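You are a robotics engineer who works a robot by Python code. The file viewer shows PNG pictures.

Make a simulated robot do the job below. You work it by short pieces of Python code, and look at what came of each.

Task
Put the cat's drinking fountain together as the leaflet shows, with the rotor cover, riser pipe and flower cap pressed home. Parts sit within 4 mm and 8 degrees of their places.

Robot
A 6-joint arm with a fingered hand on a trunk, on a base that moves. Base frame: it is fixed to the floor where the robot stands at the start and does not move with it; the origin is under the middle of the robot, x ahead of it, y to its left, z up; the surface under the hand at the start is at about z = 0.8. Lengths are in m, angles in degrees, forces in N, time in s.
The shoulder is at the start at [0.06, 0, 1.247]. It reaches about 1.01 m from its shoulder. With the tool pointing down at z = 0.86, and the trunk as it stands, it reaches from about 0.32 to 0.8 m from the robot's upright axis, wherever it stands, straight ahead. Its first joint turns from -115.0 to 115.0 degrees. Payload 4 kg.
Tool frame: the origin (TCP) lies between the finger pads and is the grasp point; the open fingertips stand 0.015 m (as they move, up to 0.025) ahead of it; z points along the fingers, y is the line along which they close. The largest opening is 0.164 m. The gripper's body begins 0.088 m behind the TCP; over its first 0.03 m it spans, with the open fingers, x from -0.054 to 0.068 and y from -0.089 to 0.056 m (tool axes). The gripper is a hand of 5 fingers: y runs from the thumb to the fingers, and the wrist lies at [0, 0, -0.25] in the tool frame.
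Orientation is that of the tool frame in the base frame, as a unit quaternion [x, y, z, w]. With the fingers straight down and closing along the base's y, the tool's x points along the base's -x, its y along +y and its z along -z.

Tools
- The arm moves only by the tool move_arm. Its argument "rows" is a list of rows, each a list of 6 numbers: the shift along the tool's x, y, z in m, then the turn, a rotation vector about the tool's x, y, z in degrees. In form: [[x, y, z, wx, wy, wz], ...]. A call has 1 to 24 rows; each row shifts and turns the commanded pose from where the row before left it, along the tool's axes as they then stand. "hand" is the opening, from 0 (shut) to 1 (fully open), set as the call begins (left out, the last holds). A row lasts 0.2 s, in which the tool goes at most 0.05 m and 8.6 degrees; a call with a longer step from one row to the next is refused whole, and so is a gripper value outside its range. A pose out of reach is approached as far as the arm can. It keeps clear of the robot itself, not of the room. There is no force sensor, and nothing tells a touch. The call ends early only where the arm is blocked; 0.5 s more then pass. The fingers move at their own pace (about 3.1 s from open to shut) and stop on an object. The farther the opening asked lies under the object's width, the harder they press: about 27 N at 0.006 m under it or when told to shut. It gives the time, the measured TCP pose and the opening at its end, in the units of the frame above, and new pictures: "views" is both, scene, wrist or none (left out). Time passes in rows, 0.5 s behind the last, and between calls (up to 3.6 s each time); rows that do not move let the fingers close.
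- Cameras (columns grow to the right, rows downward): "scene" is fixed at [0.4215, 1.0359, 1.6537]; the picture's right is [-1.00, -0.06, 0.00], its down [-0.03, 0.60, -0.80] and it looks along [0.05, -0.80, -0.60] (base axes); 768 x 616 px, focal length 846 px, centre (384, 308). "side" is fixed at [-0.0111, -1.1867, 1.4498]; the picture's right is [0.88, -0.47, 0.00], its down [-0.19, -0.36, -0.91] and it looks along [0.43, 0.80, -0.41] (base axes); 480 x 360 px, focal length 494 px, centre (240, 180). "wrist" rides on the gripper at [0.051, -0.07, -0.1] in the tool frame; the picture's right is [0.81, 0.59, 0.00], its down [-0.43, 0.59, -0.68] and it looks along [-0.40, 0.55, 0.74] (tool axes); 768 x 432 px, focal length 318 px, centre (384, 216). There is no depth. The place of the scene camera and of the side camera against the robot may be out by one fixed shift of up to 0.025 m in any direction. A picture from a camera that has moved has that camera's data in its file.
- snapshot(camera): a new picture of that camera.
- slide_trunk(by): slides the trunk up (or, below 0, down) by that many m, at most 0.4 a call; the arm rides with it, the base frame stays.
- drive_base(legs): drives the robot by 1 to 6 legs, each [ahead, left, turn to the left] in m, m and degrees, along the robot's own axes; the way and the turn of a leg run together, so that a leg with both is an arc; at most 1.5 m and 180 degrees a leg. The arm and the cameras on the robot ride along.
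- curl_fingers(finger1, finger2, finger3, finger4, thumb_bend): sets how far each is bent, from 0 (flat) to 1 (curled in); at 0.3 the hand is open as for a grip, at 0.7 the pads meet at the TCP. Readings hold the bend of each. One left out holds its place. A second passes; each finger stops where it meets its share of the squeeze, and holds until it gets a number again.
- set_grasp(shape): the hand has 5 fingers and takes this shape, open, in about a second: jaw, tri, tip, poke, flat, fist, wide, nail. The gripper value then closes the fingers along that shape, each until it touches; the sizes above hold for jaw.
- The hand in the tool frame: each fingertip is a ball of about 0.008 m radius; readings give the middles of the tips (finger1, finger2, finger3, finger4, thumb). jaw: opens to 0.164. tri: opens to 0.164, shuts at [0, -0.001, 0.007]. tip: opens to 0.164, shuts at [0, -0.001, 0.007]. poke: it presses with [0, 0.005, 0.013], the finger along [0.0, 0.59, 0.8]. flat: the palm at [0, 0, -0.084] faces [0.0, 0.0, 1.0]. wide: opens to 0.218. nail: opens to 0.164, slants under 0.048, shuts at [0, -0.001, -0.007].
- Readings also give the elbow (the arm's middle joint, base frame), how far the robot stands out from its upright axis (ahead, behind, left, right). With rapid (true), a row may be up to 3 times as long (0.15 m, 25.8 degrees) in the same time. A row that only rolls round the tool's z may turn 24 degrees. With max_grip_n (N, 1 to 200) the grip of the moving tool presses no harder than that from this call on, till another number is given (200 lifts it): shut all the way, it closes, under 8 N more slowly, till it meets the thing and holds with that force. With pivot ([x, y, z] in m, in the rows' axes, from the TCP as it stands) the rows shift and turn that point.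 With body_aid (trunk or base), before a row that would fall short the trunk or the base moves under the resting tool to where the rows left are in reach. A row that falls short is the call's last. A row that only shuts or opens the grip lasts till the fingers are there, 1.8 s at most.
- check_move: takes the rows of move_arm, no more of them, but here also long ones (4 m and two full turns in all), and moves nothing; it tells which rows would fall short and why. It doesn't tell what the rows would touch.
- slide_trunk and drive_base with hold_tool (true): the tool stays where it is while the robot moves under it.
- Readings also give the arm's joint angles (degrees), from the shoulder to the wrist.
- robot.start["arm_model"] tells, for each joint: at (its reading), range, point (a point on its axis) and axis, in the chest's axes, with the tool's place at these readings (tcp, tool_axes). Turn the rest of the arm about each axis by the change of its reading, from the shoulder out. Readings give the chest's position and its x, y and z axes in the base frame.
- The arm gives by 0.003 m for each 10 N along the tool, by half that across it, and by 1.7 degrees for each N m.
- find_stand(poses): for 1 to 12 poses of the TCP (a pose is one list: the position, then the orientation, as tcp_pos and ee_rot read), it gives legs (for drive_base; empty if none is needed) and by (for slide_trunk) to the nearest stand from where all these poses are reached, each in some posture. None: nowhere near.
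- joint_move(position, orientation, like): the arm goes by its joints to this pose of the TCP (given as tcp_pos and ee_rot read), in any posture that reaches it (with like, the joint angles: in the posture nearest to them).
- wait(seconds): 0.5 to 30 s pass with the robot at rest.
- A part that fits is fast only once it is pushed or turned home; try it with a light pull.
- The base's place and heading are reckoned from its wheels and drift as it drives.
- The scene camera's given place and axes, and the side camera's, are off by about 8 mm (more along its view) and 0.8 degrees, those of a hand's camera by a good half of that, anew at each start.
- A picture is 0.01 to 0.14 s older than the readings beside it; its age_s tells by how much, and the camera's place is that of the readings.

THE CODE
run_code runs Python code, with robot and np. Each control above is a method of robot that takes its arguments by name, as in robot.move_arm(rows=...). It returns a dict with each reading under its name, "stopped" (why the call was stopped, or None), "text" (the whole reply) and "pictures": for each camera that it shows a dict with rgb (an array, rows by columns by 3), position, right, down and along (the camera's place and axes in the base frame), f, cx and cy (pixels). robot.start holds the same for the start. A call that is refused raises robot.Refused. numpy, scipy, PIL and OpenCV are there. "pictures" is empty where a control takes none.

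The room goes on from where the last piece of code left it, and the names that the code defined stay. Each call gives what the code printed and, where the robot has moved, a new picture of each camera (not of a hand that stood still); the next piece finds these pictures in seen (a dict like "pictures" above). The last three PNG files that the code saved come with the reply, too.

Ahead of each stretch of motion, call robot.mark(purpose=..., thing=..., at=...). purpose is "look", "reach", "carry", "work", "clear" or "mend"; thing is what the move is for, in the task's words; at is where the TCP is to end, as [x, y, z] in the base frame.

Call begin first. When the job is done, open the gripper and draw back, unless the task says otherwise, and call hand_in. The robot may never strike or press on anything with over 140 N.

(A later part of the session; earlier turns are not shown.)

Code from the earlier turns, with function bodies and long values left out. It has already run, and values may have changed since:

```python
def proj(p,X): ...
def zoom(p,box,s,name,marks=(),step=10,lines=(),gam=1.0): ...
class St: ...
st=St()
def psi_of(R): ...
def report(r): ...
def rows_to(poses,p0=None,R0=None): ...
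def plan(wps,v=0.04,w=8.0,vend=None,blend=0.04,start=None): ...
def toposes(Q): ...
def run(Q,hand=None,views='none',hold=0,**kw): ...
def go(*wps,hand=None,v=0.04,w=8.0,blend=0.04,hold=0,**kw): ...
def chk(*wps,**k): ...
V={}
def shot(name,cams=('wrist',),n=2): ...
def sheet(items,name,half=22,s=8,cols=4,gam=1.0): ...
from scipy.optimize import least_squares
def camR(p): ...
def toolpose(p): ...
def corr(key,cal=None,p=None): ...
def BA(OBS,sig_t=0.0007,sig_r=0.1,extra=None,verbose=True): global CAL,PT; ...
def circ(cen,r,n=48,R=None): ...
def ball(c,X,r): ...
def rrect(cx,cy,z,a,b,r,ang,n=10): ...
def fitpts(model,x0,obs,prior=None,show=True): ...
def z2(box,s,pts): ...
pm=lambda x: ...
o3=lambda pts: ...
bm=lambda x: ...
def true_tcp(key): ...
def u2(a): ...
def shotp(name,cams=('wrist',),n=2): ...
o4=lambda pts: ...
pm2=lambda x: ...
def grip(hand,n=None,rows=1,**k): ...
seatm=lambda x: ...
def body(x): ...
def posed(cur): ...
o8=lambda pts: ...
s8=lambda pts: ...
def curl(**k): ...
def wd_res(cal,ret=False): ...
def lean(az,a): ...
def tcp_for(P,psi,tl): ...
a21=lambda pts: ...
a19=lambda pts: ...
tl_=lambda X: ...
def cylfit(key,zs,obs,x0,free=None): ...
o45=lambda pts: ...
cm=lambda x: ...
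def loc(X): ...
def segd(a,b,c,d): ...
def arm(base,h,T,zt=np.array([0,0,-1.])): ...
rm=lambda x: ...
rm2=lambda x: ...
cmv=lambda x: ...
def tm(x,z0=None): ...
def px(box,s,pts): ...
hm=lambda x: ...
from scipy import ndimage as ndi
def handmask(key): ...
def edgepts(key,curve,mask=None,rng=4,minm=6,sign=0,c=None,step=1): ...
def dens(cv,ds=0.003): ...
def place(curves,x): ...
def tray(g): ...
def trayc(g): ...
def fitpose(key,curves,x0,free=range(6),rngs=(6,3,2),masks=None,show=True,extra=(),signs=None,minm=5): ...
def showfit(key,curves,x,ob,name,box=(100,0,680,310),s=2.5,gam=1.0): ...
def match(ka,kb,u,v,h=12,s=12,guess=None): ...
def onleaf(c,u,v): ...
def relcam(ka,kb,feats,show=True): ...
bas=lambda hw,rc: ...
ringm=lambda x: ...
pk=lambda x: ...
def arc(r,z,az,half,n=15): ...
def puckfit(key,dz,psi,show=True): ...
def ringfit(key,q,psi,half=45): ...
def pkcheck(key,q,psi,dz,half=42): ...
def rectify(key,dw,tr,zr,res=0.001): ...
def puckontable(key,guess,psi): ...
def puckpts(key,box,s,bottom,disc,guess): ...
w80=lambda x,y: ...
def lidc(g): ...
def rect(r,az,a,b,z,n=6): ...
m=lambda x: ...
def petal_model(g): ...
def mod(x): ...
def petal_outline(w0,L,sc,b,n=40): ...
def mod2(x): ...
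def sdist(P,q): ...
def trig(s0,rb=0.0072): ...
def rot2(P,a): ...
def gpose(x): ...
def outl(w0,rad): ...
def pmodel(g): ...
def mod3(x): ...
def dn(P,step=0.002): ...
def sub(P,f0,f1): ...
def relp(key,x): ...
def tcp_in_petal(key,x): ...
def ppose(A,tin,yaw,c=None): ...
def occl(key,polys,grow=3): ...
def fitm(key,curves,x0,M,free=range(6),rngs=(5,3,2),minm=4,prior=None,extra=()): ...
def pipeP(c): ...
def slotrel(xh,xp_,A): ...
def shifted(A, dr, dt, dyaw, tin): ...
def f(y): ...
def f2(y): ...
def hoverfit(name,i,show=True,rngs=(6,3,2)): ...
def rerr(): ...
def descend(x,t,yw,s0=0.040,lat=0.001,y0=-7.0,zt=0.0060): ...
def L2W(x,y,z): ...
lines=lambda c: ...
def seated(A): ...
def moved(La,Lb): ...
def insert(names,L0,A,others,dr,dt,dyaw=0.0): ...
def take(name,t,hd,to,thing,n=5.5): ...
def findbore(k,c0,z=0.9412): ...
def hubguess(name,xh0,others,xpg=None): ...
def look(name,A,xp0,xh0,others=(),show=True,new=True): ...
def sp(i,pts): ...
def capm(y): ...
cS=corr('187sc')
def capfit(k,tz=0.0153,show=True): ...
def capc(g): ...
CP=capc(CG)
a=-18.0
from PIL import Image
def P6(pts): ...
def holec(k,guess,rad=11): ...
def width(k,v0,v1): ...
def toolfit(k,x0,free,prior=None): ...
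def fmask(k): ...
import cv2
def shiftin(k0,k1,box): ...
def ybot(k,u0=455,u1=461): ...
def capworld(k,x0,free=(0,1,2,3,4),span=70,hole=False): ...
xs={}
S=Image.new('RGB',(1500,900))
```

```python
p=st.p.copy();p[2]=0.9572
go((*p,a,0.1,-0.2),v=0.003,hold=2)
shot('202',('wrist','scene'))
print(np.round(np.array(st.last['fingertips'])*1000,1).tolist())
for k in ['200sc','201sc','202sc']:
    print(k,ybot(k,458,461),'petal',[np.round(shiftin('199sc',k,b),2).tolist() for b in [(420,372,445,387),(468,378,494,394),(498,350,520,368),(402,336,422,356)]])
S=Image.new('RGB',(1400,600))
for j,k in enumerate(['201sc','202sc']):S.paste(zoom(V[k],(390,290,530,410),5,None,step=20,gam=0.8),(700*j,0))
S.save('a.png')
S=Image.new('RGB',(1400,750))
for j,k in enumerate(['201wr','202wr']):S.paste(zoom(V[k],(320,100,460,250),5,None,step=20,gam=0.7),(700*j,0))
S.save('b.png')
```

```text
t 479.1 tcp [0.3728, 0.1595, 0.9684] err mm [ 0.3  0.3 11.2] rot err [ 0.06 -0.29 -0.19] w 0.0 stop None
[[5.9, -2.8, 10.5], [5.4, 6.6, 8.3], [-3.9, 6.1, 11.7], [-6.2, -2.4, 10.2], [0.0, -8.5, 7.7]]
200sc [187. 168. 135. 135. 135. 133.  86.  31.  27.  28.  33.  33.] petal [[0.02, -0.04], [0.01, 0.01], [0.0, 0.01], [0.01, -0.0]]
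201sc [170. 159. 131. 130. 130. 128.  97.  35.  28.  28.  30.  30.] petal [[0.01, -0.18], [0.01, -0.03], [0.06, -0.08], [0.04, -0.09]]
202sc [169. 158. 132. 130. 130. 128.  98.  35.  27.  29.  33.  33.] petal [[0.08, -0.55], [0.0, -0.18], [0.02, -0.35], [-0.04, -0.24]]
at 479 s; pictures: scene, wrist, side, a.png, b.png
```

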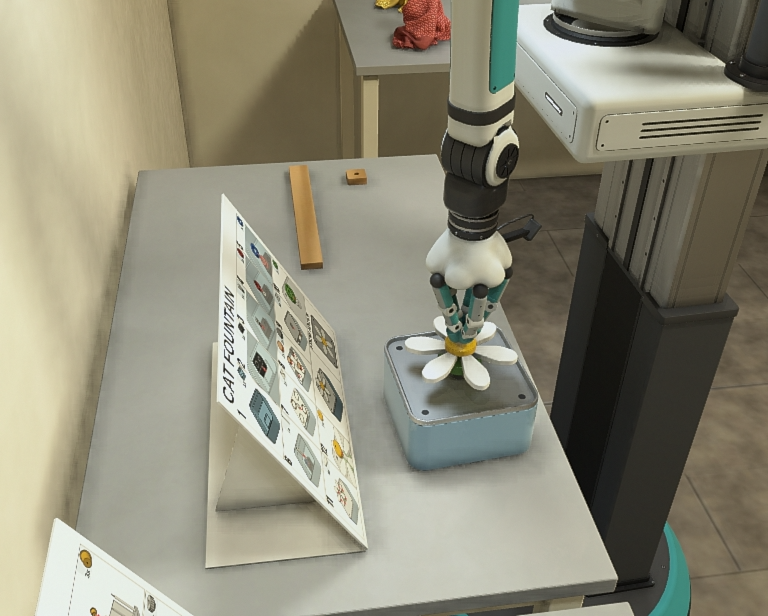

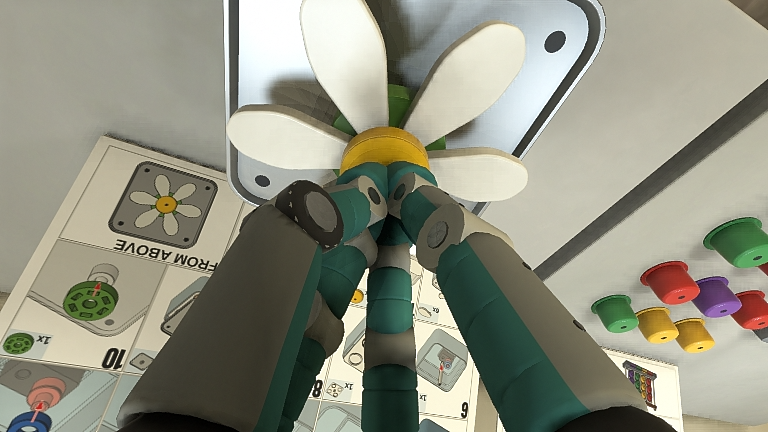

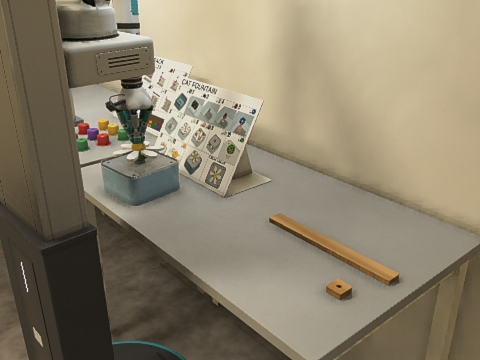

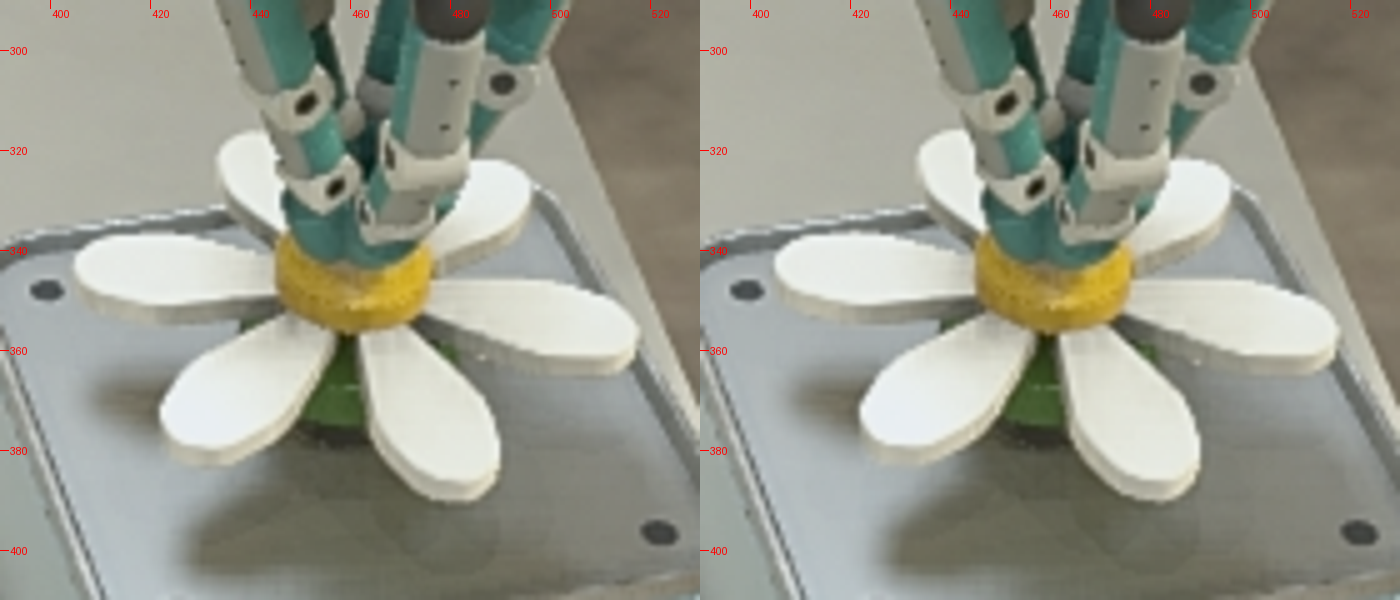

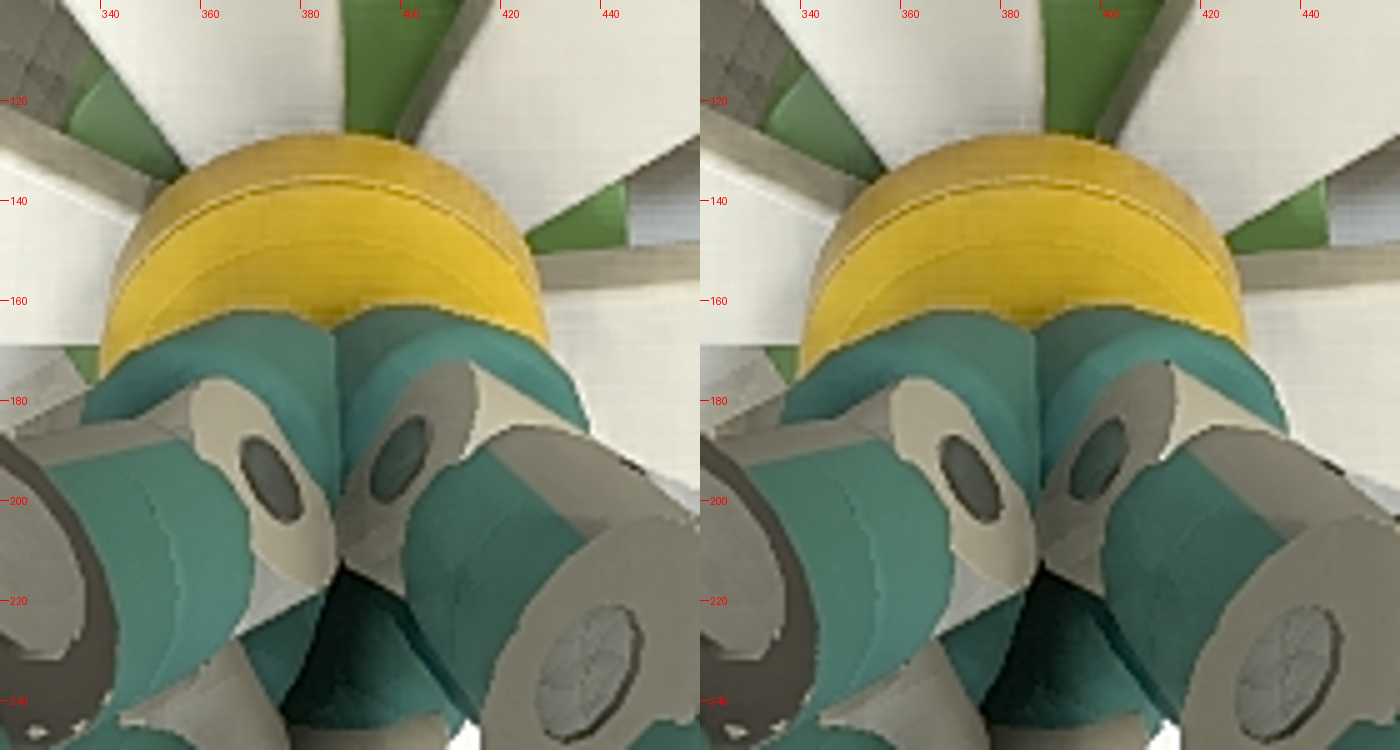

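```python
robot.mark(purpose="clear",thing="flower cap",at=[0.3728,0.1589,0.976])
p=st.p.copy();p[2]=0.976
go((*p,a,0.1,-0.2),v=0.008)
shot('203',('wrist','scene'))
for k in ['197sc','200sc','201sc','202sc','203sc']:
    print(k,ybot(k,458,461),'petal',[np.round(shiftin('199sc',k,b),2).tolist() for b in [(420,372,445,387),(468,378,494,394),(498,350,520,368),(402,336,422,356)]])
S=Image.new('RGB',(1400,600))
for j,k in enumerate(['200sc','203sc']):S.paste(zoom(V[k],(390,290,530,410),5,None,step=20,gam=0.8),(700*j,0))
S.save('a.png')
S=Image.new('RGB',(1400,750))
for j,k in enumerate(['200wr','203wr']):S.paste(zoom(V[k],(320,70,460,220),5,None,step=20,gam=0.7),(700*j,0))
S.save('b.png')
```

```text
t 480.2 tcp [0.3732, 0.1588, 0.9764] err mm [ 0.7 -0.4  0.4] rot err [-0.14 -0.03 -0.06] w 0.0 stop None
197sc [152. 137. 134.  81.  73.  75.  73.  41.  27.  38.  46.  40.] petal [[-0.05, -1.05], [0.18, -1.12], [-0.12, -0.83], [-0.33, -0.95]]
200sc [187. 168. 135. 135. 135. 133.  86.  31.  27.  28.  33.  33.] petal [[0.02, -0.04], [0.01, 0.01], [0.0, 0.01], [0.01, -0.0]]
201sc [170. 159. 131. 130. 130. 128.  97.  35.  28.  28.  30.  30.] petal [[0.01, -0.18], [0.01, -0.03], [0.06, -0.08], [0.04, -0.09]]
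202sc [169. 158. 132. 130. 130. 128.  98.  35.  27.  29.  33.  33.] petal [[0.08, -0.55], [0.0, -0.18], [0.02, -0.35], [-0.04, -0.24]]
203sc [192. 171. 136. 135. 135. 134.  87.  32.  27.  29.  34.  32.] petal [[-0.06, -0.22], [-0.04, -0.05], [0.02, 0.02], [0.06, -0.06]]
at 480 s; pictures: scene, wrist, side, a.png, b.png
```

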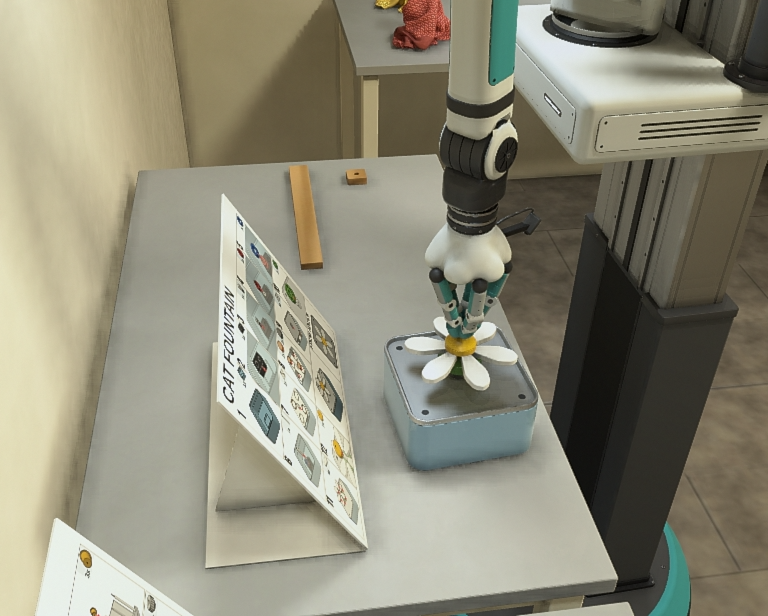

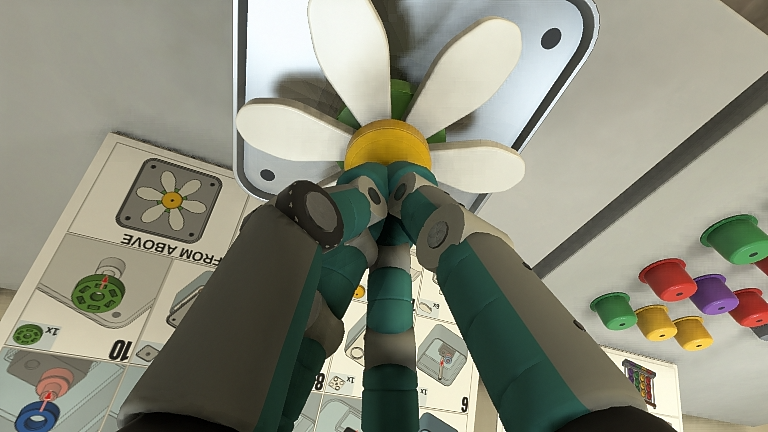

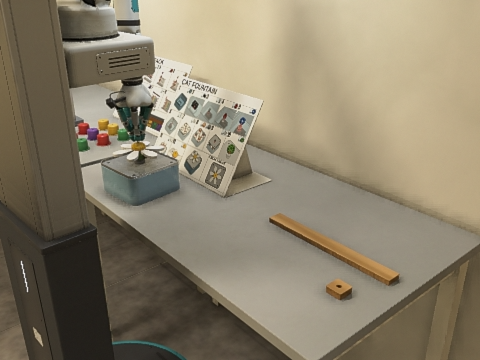

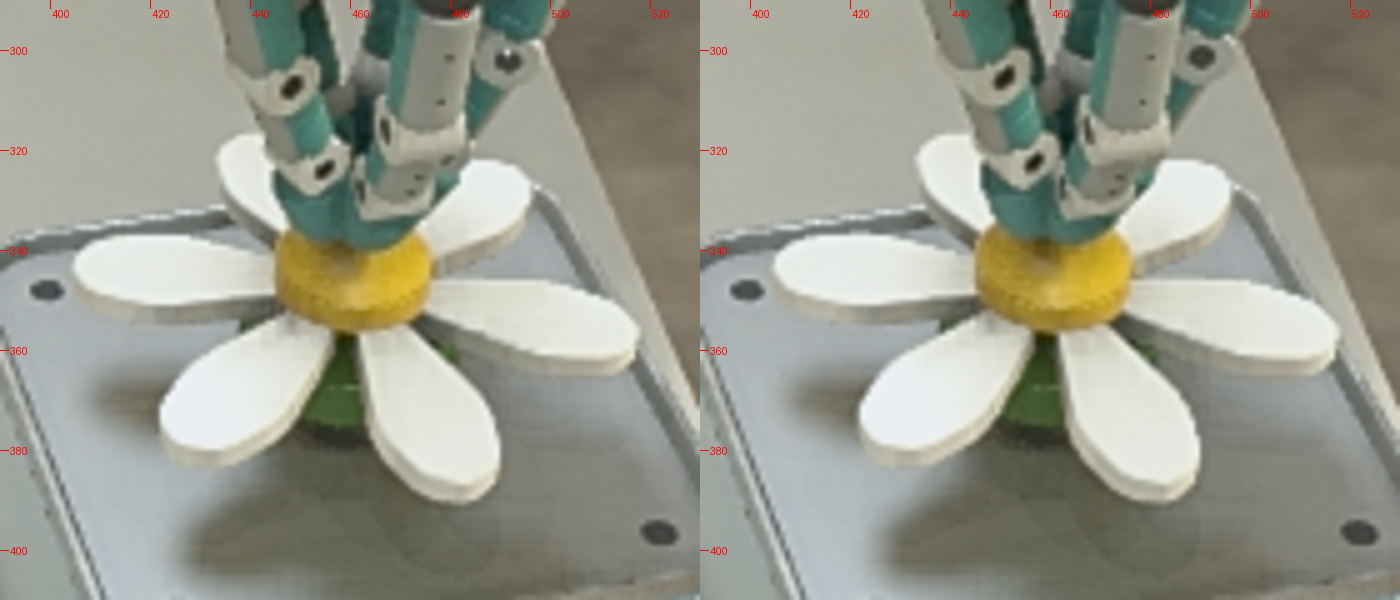

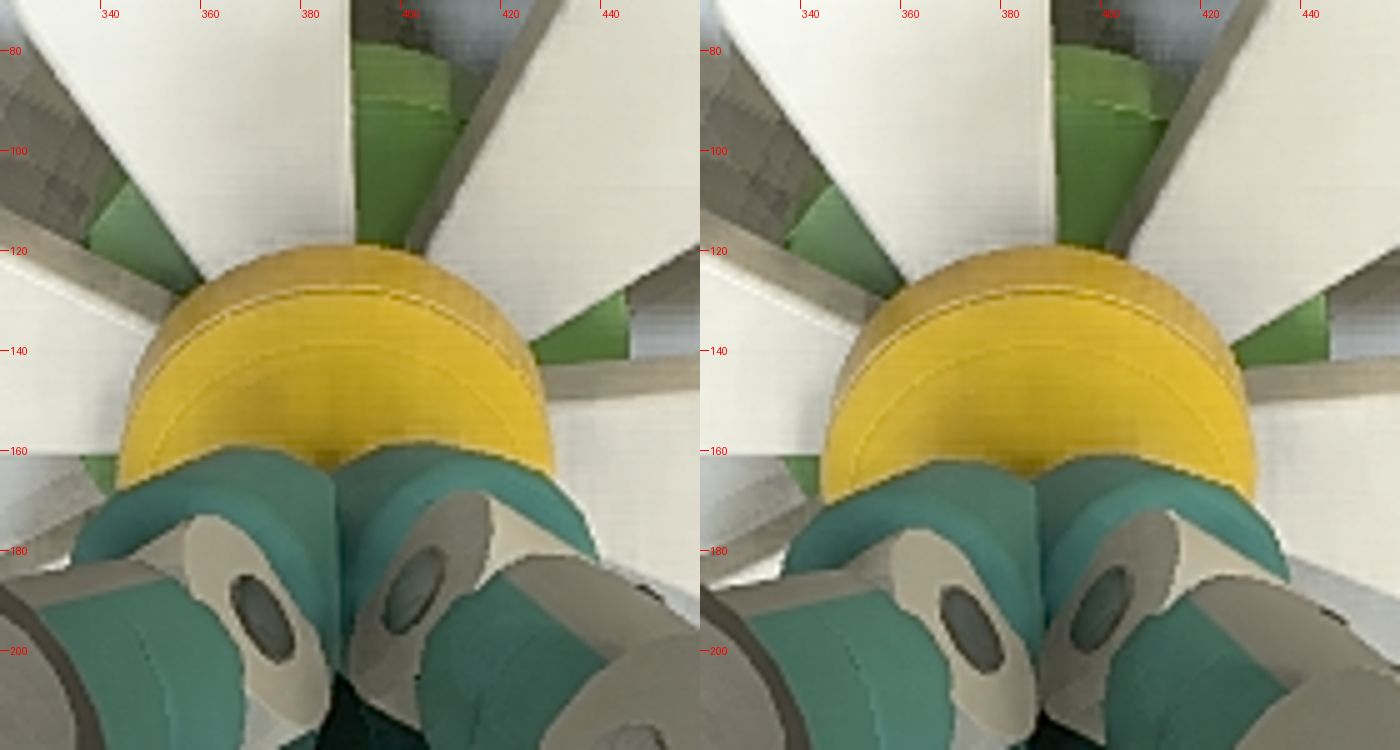

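```python
def holesc(k):
    A=V[k]['rgb'].astype(float)[332:341,456:467,0]
    hi=np.percentile(A,70);w=np.clip(hi*0.85-A,0,None)
    vv,uu=np.mgrid[332:341,456:467]+0.5
    return np.round([(w*uu).sum()/w.sum(),(w*vv).sum()/w.sum()],2)
for k in ['195sc','196sc','197sc','198sc','199sc']:
    if k in V: print(k,holesc(k))
for k in ['196sc','197sc','198sc','200sc','201sc','202sc','203sc']:
    print(k,'far petals',[np.round(shiftin('200sc',k,b),2).tolist() for b in [(431,314,443,328),(486,319,499,333)]],'hub',np.round(shiftin('200sc',k,(450,366,463,380)),2),'lid',np.round(shiftin('200sc',k,(514,390,530,402)),2))
S=Image.new('RGB',(1500,1000))
for j,k in enumerate(['196sc','197sc','198sc','199sc','202sc','203sc']):S.paste(zoom(V[k],(436,322,486,372),10,None,step=10,gam=0.7),(500*(j%3),500*(j//3)))
S.save('a.png')
S=Image.new('RGB',(1500,1200))
for j,k in enumerate(['196wr','197wr','198wr']):S.paste(zoom(V[k],(350,90,433,250),6,None,step=10,gam=0.6),(500*j,0))
S.crop((0,0,1500,960)).save('b.png')
```

```text
196sc [462.34 335.43]
197sc [461.46 336.58]
198sc [462.11 335.45]
199sc [463.79 337.73]
196sc far petals [[-0.85, -45.93], [-3.56, -1.49]] hub [0.02 0.1 ] lid [0.02 0.01]
197sc far petals [[0.23, 0.24], [-3.12, -4.49]] hub [-1.33  0.12] lid [-0.01 -0.  ]
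198sc far petals [[0.61, 0.06], [0.16, -0.29]] hub [-0.12 -0.08] lid [0. 0.]
200sc far petals [[0.0, 0.0], [0.01, -0.0]] hub [0.   0.01] lid [0.01 0.01]
201sc far petals [[0.01, -0.01], [0.01, 0.0]] hub [ 0.06 -0.05] lid [0.01 0.  ]
202sc far petals [[0.33, -0.52], [0.01, -0.0]] hub [ 0.06 -0.01] lid [0.01 0.  ]
203sc far petals [[0.0, -0.01], [0.01, -0.02]] hub [-0.05  0.01] lid [0.01 0.  ]
at 480 s; pictures: a.png, b.png
```

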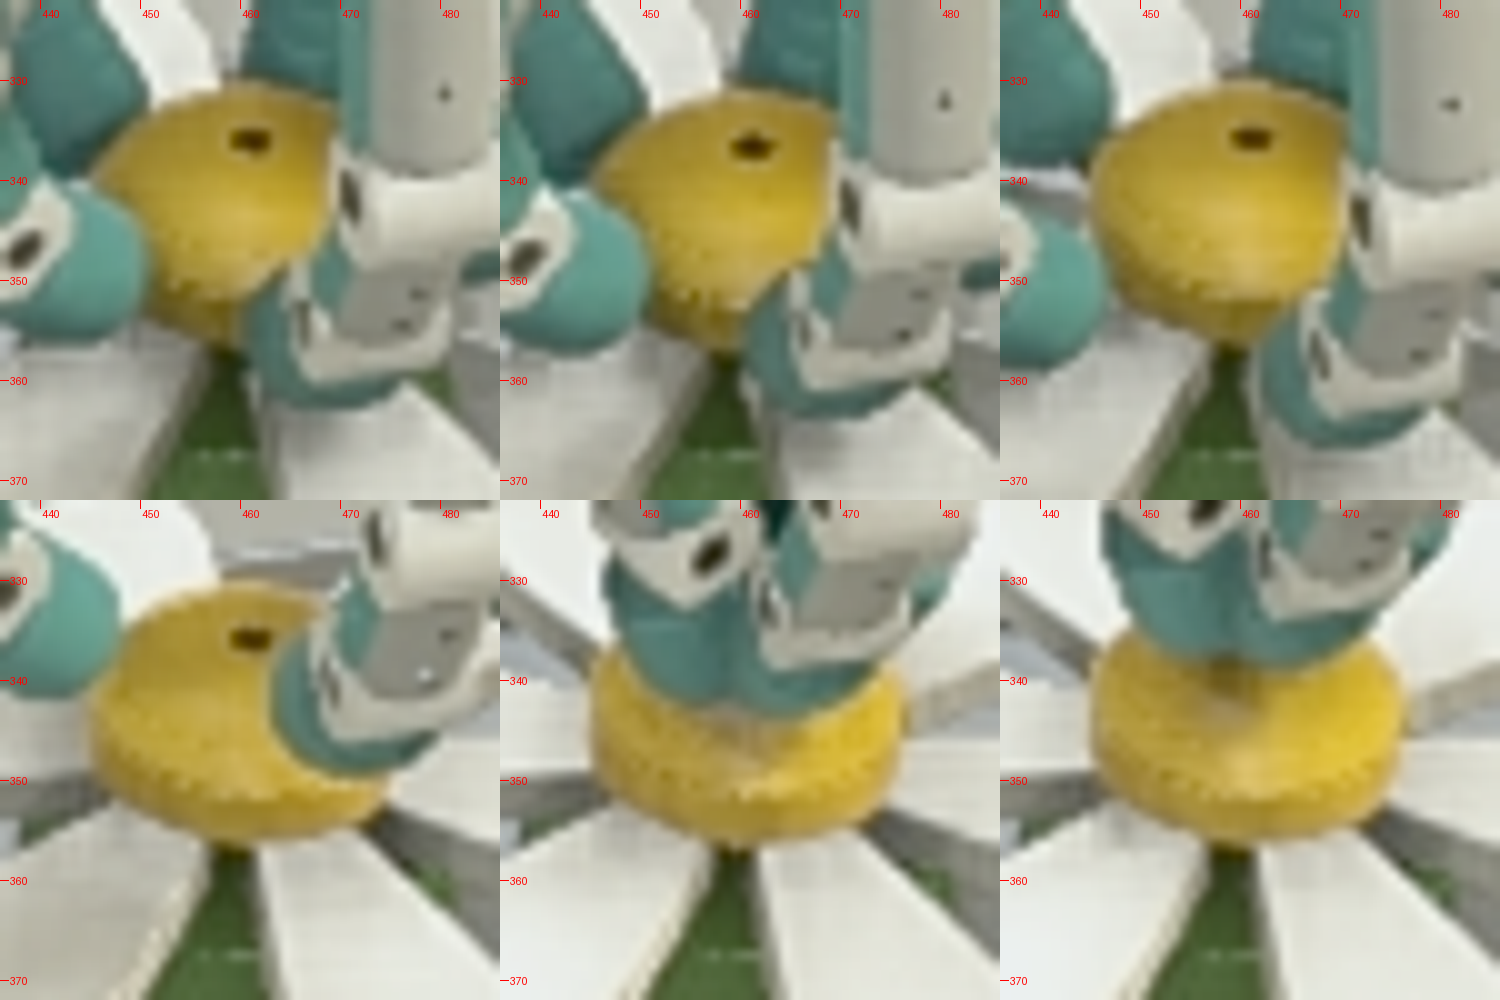

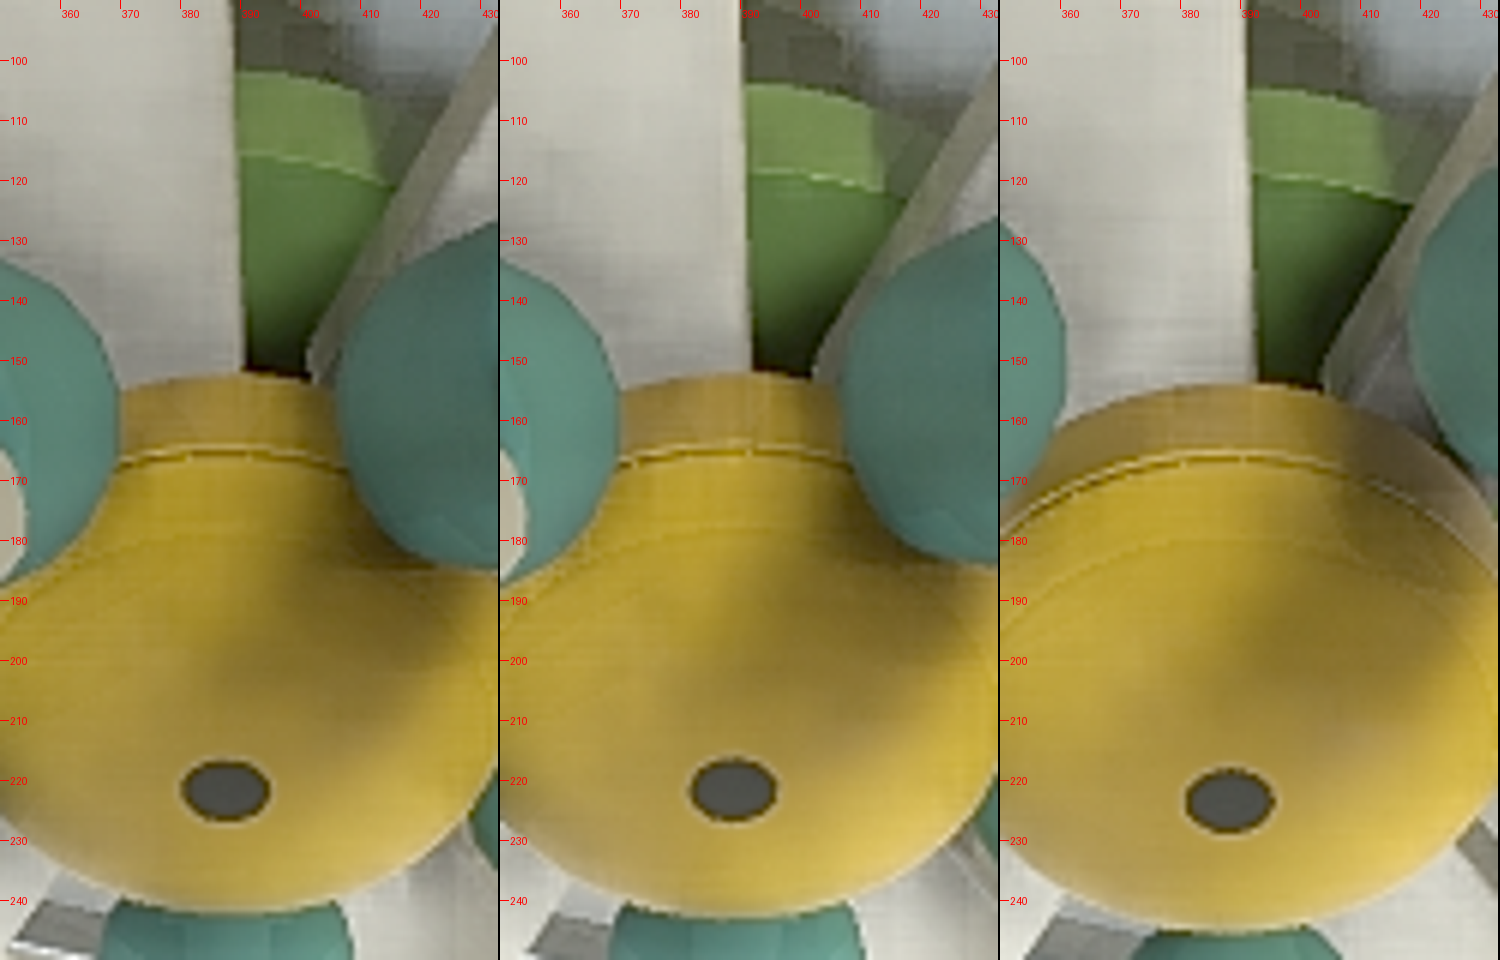

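```python
c=corr('203wr');tips=np.array(st.last['fingertips']);print(np.round(tips*1000,1).tolist())
f3=c['TR']@np.array([-0.0039,0.0064,0]);print(f3)
robot.mark(purpose="work",thing="flower cap",at=[0.368,0.1555,0.969])
q=st.p[:2]-f3[:2]*0.85
go((*q,0.9735,a,0.1,-0.2),(*q,0.9635,a,0.1,-0.2),v=0.004,blend=0.002,hold=2)
shot('204',('wrist','scene'))
print(np.round(np.array(st.last['fingertips'])*1000,1).tolist())
c=corr('204wr');print(c['T'],c['T']+c['TR']@np.array(st.last['fingertips'])[2])
for k in ['202sc','203sc','204sc']:
    print(k,ybot(k,458,461),'petal',[np.round(shiftin('199sc',k,b),2).tolist() for b in [(420,372,445,387),(468,378,494,394),(498,350,520,368),(402,336,422,356)]])
S=Image.new('RGB',(1400,600))
for j,k in enumerate(['203sc','204sc']):S.paste(zoom(V[k],(390,290,530,410),5,None,step=20,gam=0.8),(700*j,0))
S.save('a.png')
```

```text
[[6.7, -2.2, 9.5], [5.4, 6.6, 8.3], [-4.1, 6.7, 10.9], [-6.2, -2.4, 10.2], [0.0, -8.5, 7.7]]
[0.0057 0.0049 0.    ]
t 481.9 tcp [0.3674, 0.1553, 0.9699] err mm [-0.3  0.2  6.4] rot err [-0.06 -0.27 -0.19] w 0.0 stop None
[[6.7, -2.2, 9.5], [5.4, 6.6, 8.3], [-2.4, 6.1, 11.0], [-6.2, -2.4, 10.2], [0.0, -8.5, 7.7]]
[0.3684 0.1535 0.9691] [0.3727 0.1586 0.9582]
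202sc [169. 158. 132. 130. 130. 128.  98.  35.  27.  29.  33.  33.] petal [[0.08, -0.55], [0.0, -0.18], [0.02, -0.35], [-0.04, -0.24]]
203sc [192. 171. 136. 135. 135. 134.  87.  32.  27.  29.  34.  32.] petal [[-0.06, -0.22], [-0.04, -0.05], [0.02, 0.02], [0.06, -0.06]]
204sc [166. 162. 140. 139. 138. 137.  76.  29.  28.  29.  31.  31.] petal [[0.01, -0.04], [0.02, -0.01], [0.0, -0.03], [0.12, -0.02]]
at 482 s; pictures: scene, wrist, side, a.png
```

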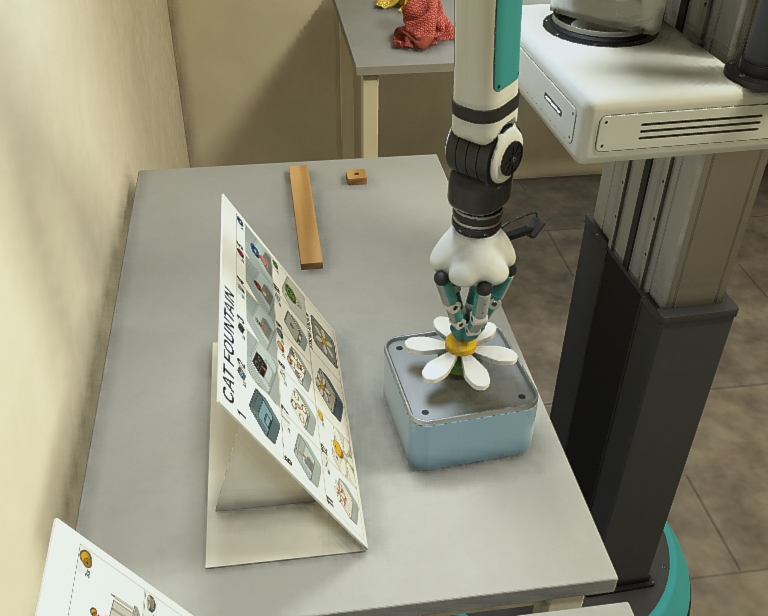

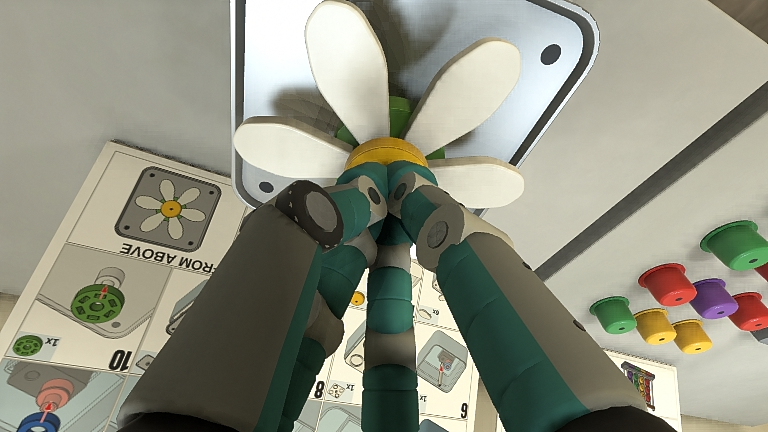

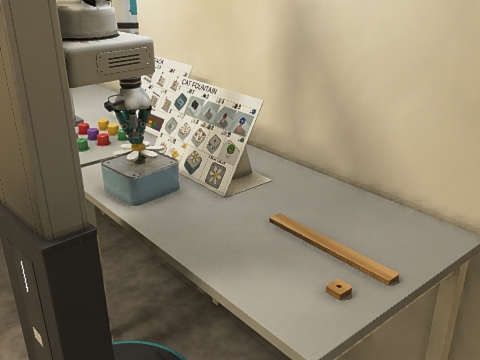

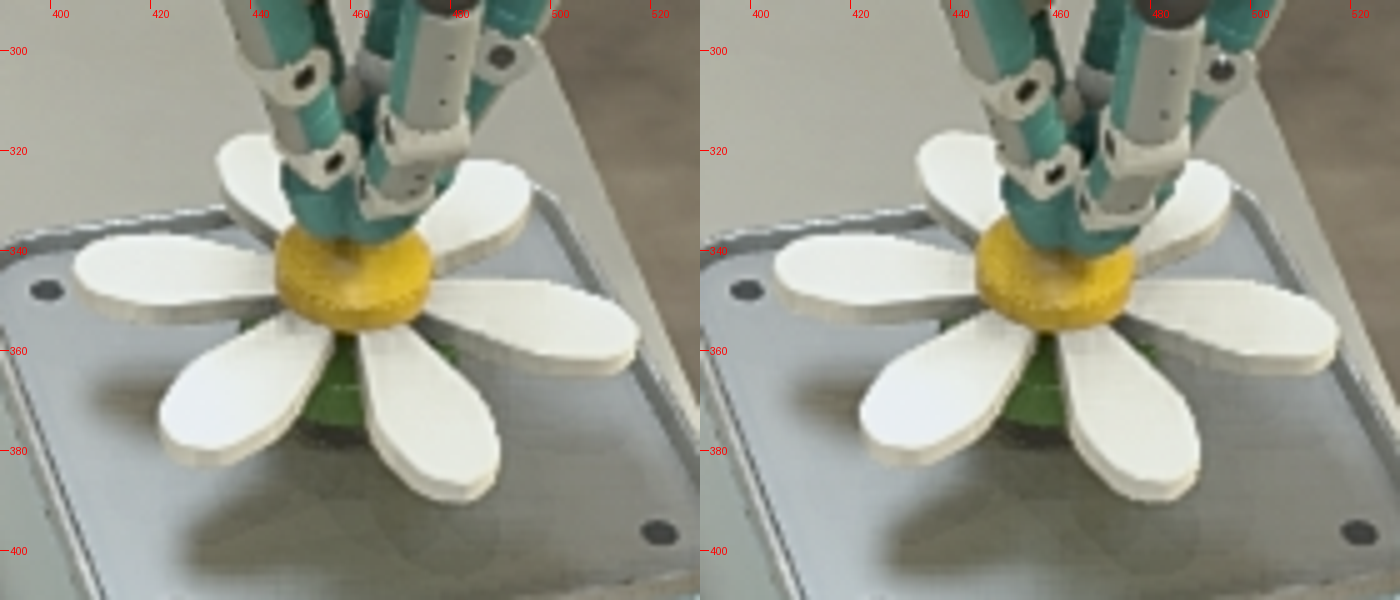

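```python
W=[(st.p[0]+0.002,st.p[1],0.988,a),(0.48,0.06,0.988,a),(0.52,-0.07,1.0,a)]
Q=plan(W,v=0.025,blend=0.02)
print(len(Q));print(np.round(Q[:,:3],3))
print([round(float(arm((0.162,-0.079,15),1.391,q[:3])['D']),3) for q in Q])
t=robot.check_move(rows=rows_to(toposes(Q)))['text'];print(t[:400])
```

```text
14
[[ 0.369  0.155  0.975]
 [ 0.381  0.145  0.988]
 [ 0.4    0.129  0.988]
 [ 0.418  0.114  0.988]
 [ 0.436  0.098  0.988]
 [ 0.454  0.082  0.988]
 [ 0.472  0.066  0.988]
 [ 0.484  0.046  0.989]
 [ 0.491  0.023  0.991]
 [ 0.498  0.001  0.993]
 [ 0.505 -0.022  0.996]
 [ 0.512 -0.045  0.998]
 [ 0.518 -0.062  0.999]
 [ 0.52  -0.07   1.   ]]
[0.313, 0.305, 0.305, 0.307, 0.311, 0.316, 0.323, 0.325, 0.323, 0.322, 0.324, 0.327, 0.33, 0.332]
every row is in reach
fingertips at the last pose, as now bent (base frame): [[0.513, -0.07, 0.99], [0.518, -0.063, 0.992], [0.525, -0.066, 0.989], [0.525, -0.075, 0.99], [0.518, -0.078, 0.992]]
at 482 s; pictures: scene, wrist, side
```

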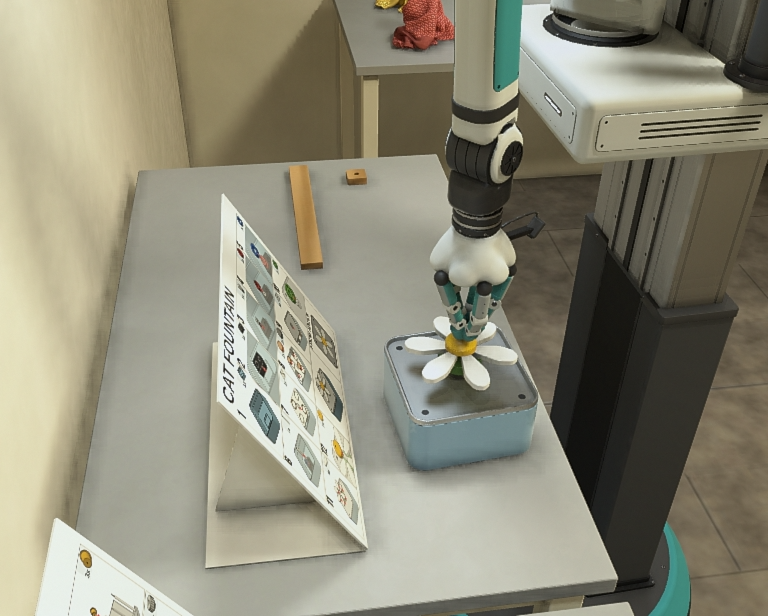

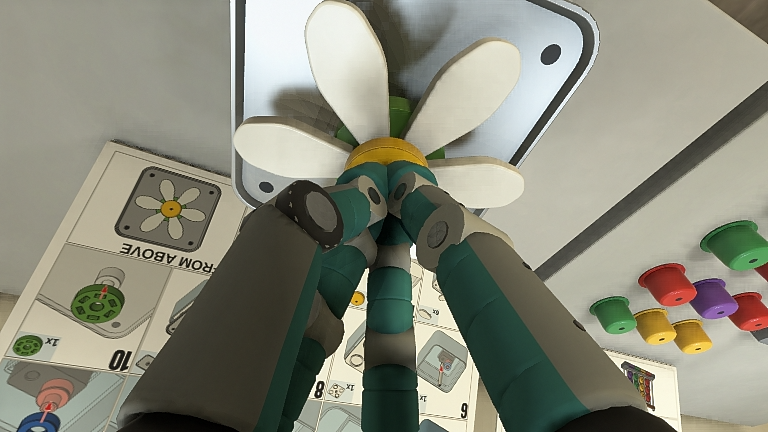

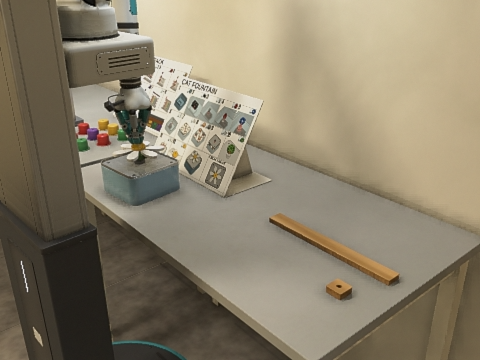

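```python
robot.mark(purpose="clear",thing="drinking fountain",at=[0.50,-0.07,0.995])
x0,y0=st.p[:2]
first=np.array([[x0,y0,0.980,a,0.05,-0.1],[x0+0.004,y0-0.003,0.988,a,0,0]])
rest=plan([(0.46,0.055,0.988,a),(0.50,-0.07,0.995,a)],v=0.025,blend=0.04,start=first[-1])
Q=np.r_[first,rest]
print([round(float(arm((0.162,-0.079,15),1.391,q[:3])['D']),3) for q in Q])
t=robot.check_move(rows=rows_to(toposes(Q)))['text'];print(t[:200])
assert t.startswith('every row')
run(Q,hand=0.8)
shot('205',('scene','side','wrist'),n=3)
zoom(V['205sc'],(370,290,550,480),6,'a.png',step=20,gam=0.9)
zoom(V['205si'],(90,125,195,215),10,'b.png',step=20,gam=0.9)
for k in ['203sc','204sc','205sc']:
    print(k,ybot(k,458,461),'petal',[np.round(shiftin('199sc',k,b),2).tolist() for b in [(420,372,445,387),(468,378,494,394),(498,350,520,368),(402,336,422,356)]])
```

```text
[0.31, 0.305, 0.303, 0.301, 0.3, 0.302, 0.304, 0.305, 0.306, 0.306, 0.307, 0.311, 0.315, 0.317]
every row is in reach
fingertips at the last pose, as now bent (base frame): [[0.493, -0.07, 0.985], [0.497, -0.062, 0.987], [0.505, -0.066, 0.984], [0.505, -0.074, 0.985], [0.497, -0.078, 0.987]]
t 485.2 tcp [0.5008, -0.0714, 0.996] err mm [ 0.8 -1.4  1. ] rot err [-0.08  0.24 -0.17] w 0.1312 stop None
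203sc [192. 171. 136. 135. 135. 134.  87.  32.  27.  29.  34.  32.] petal [[-0.06, -0.22], [-0.04, -0.05], [0.02, 0.02], [0.06, -0.06]]
204sc [166. 162. 140. 139. 138. 137.  76.  29.  28.  29.  31.  31.] petal [[0.01, -0.04], [0.02, -0.01], [0.0, -0.03], [0.12, -0.02]]
205sc [222. 202. 146. 142. 142. 141.  92.  42.  34.  38.  41.  41.] petal [[0.04, -0.19], [0.01, -0.06], [-0.17, 0.03], [0.01, -0.01]]
at 485 s; pictures: scene, wrist, side, a.png, b.png
```

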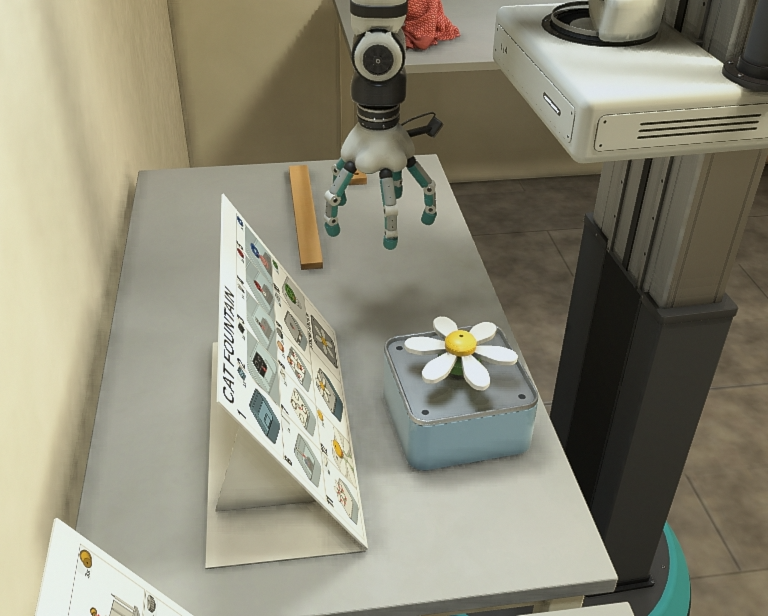

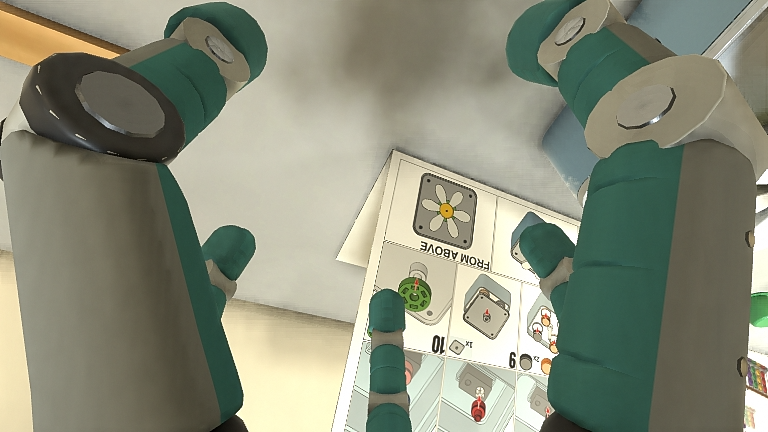

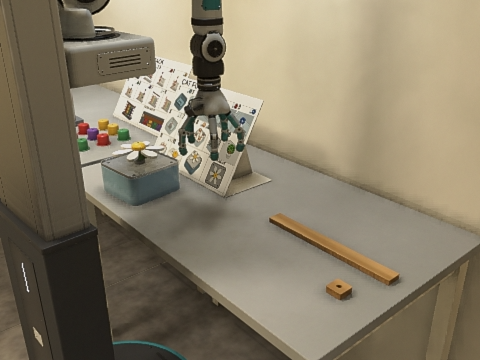

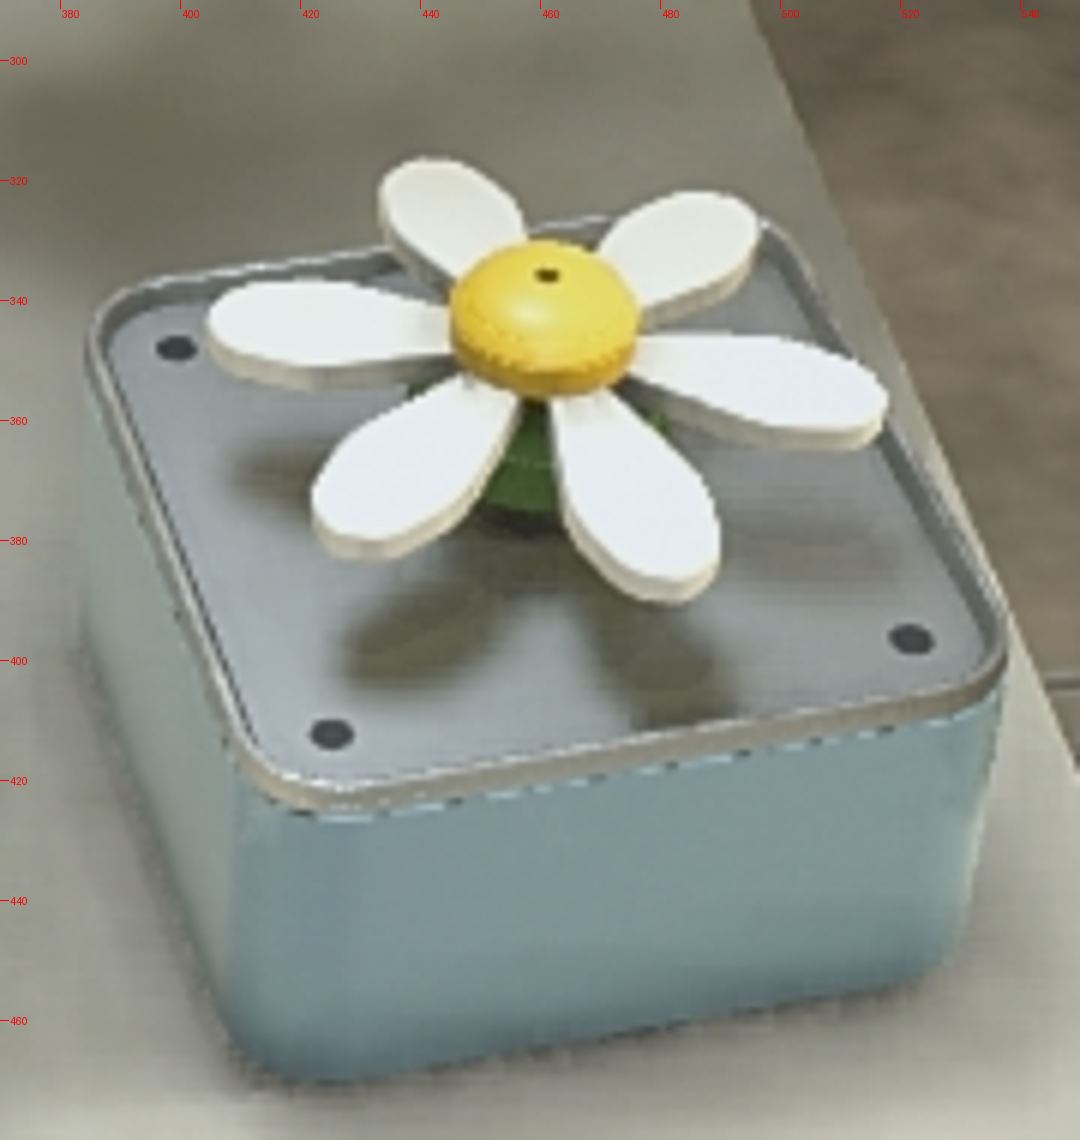

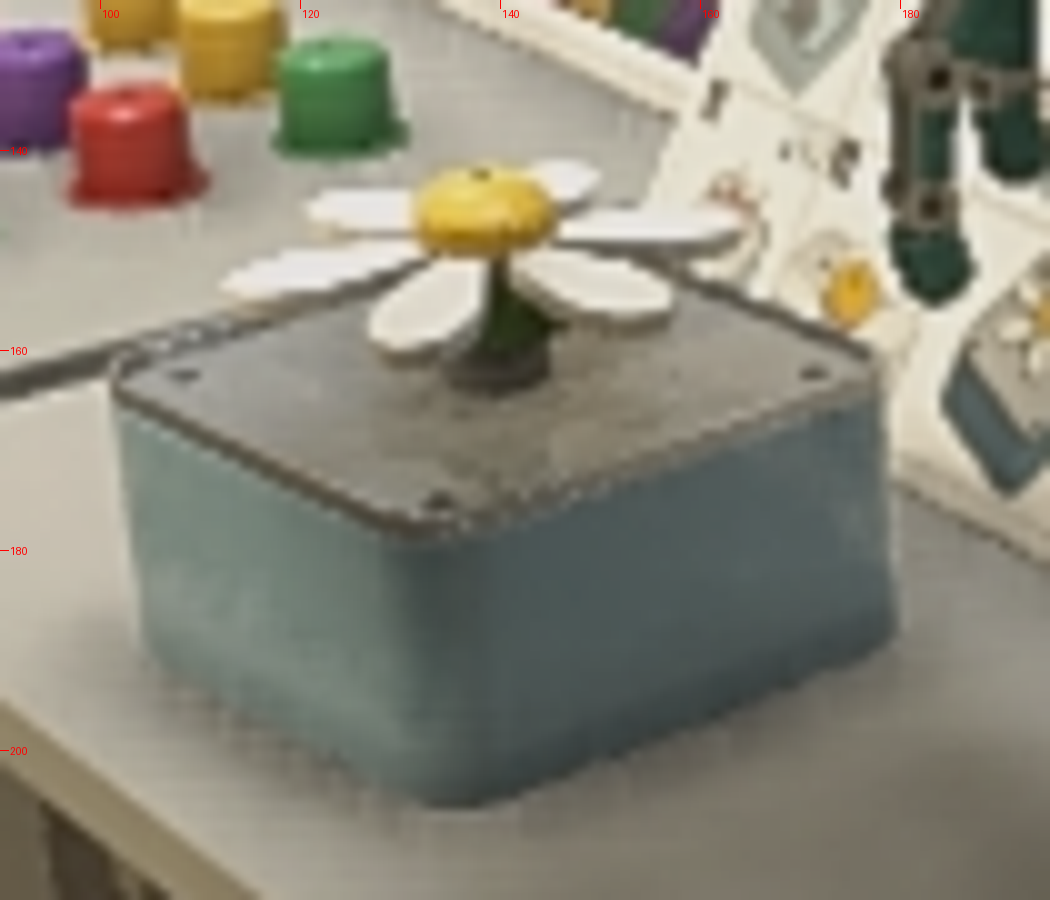

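```python
S=Image.new('RGB',(1536,616+360))
S.paste(Image.fromarray(robot.start['pictures']['scene']['rgb']),(0,0));S.paste(Image.fromarray(V['205sc']['rgb']),(768,0))
if 'side' in robot.start['pictures']:S.paste(Image.fromarray(robot.start['pictures']['side']['rgb']),(0,616))
S.paste(Image.fromarray(V['205si']['rgb']),(768,616))
S.save('a.png')
V['0sc']=robot.start['pictures']['scene']
for n,b in [('leaflet',(215,380,300,480)),('bar',(292,235,330,275)),('stand',(200,520,300,572)),('other leaflet',(40,515,110,590))]:
    print(n,np.round(shiftin('0sc','205sc',b),2))
```

```text
leaflet [0.01 0.01]
bar [0.15 0.1 ]
stand [0.01 0.01]
other leaflet [0.01 0.02]
at 485 s; pictures: a.png
```

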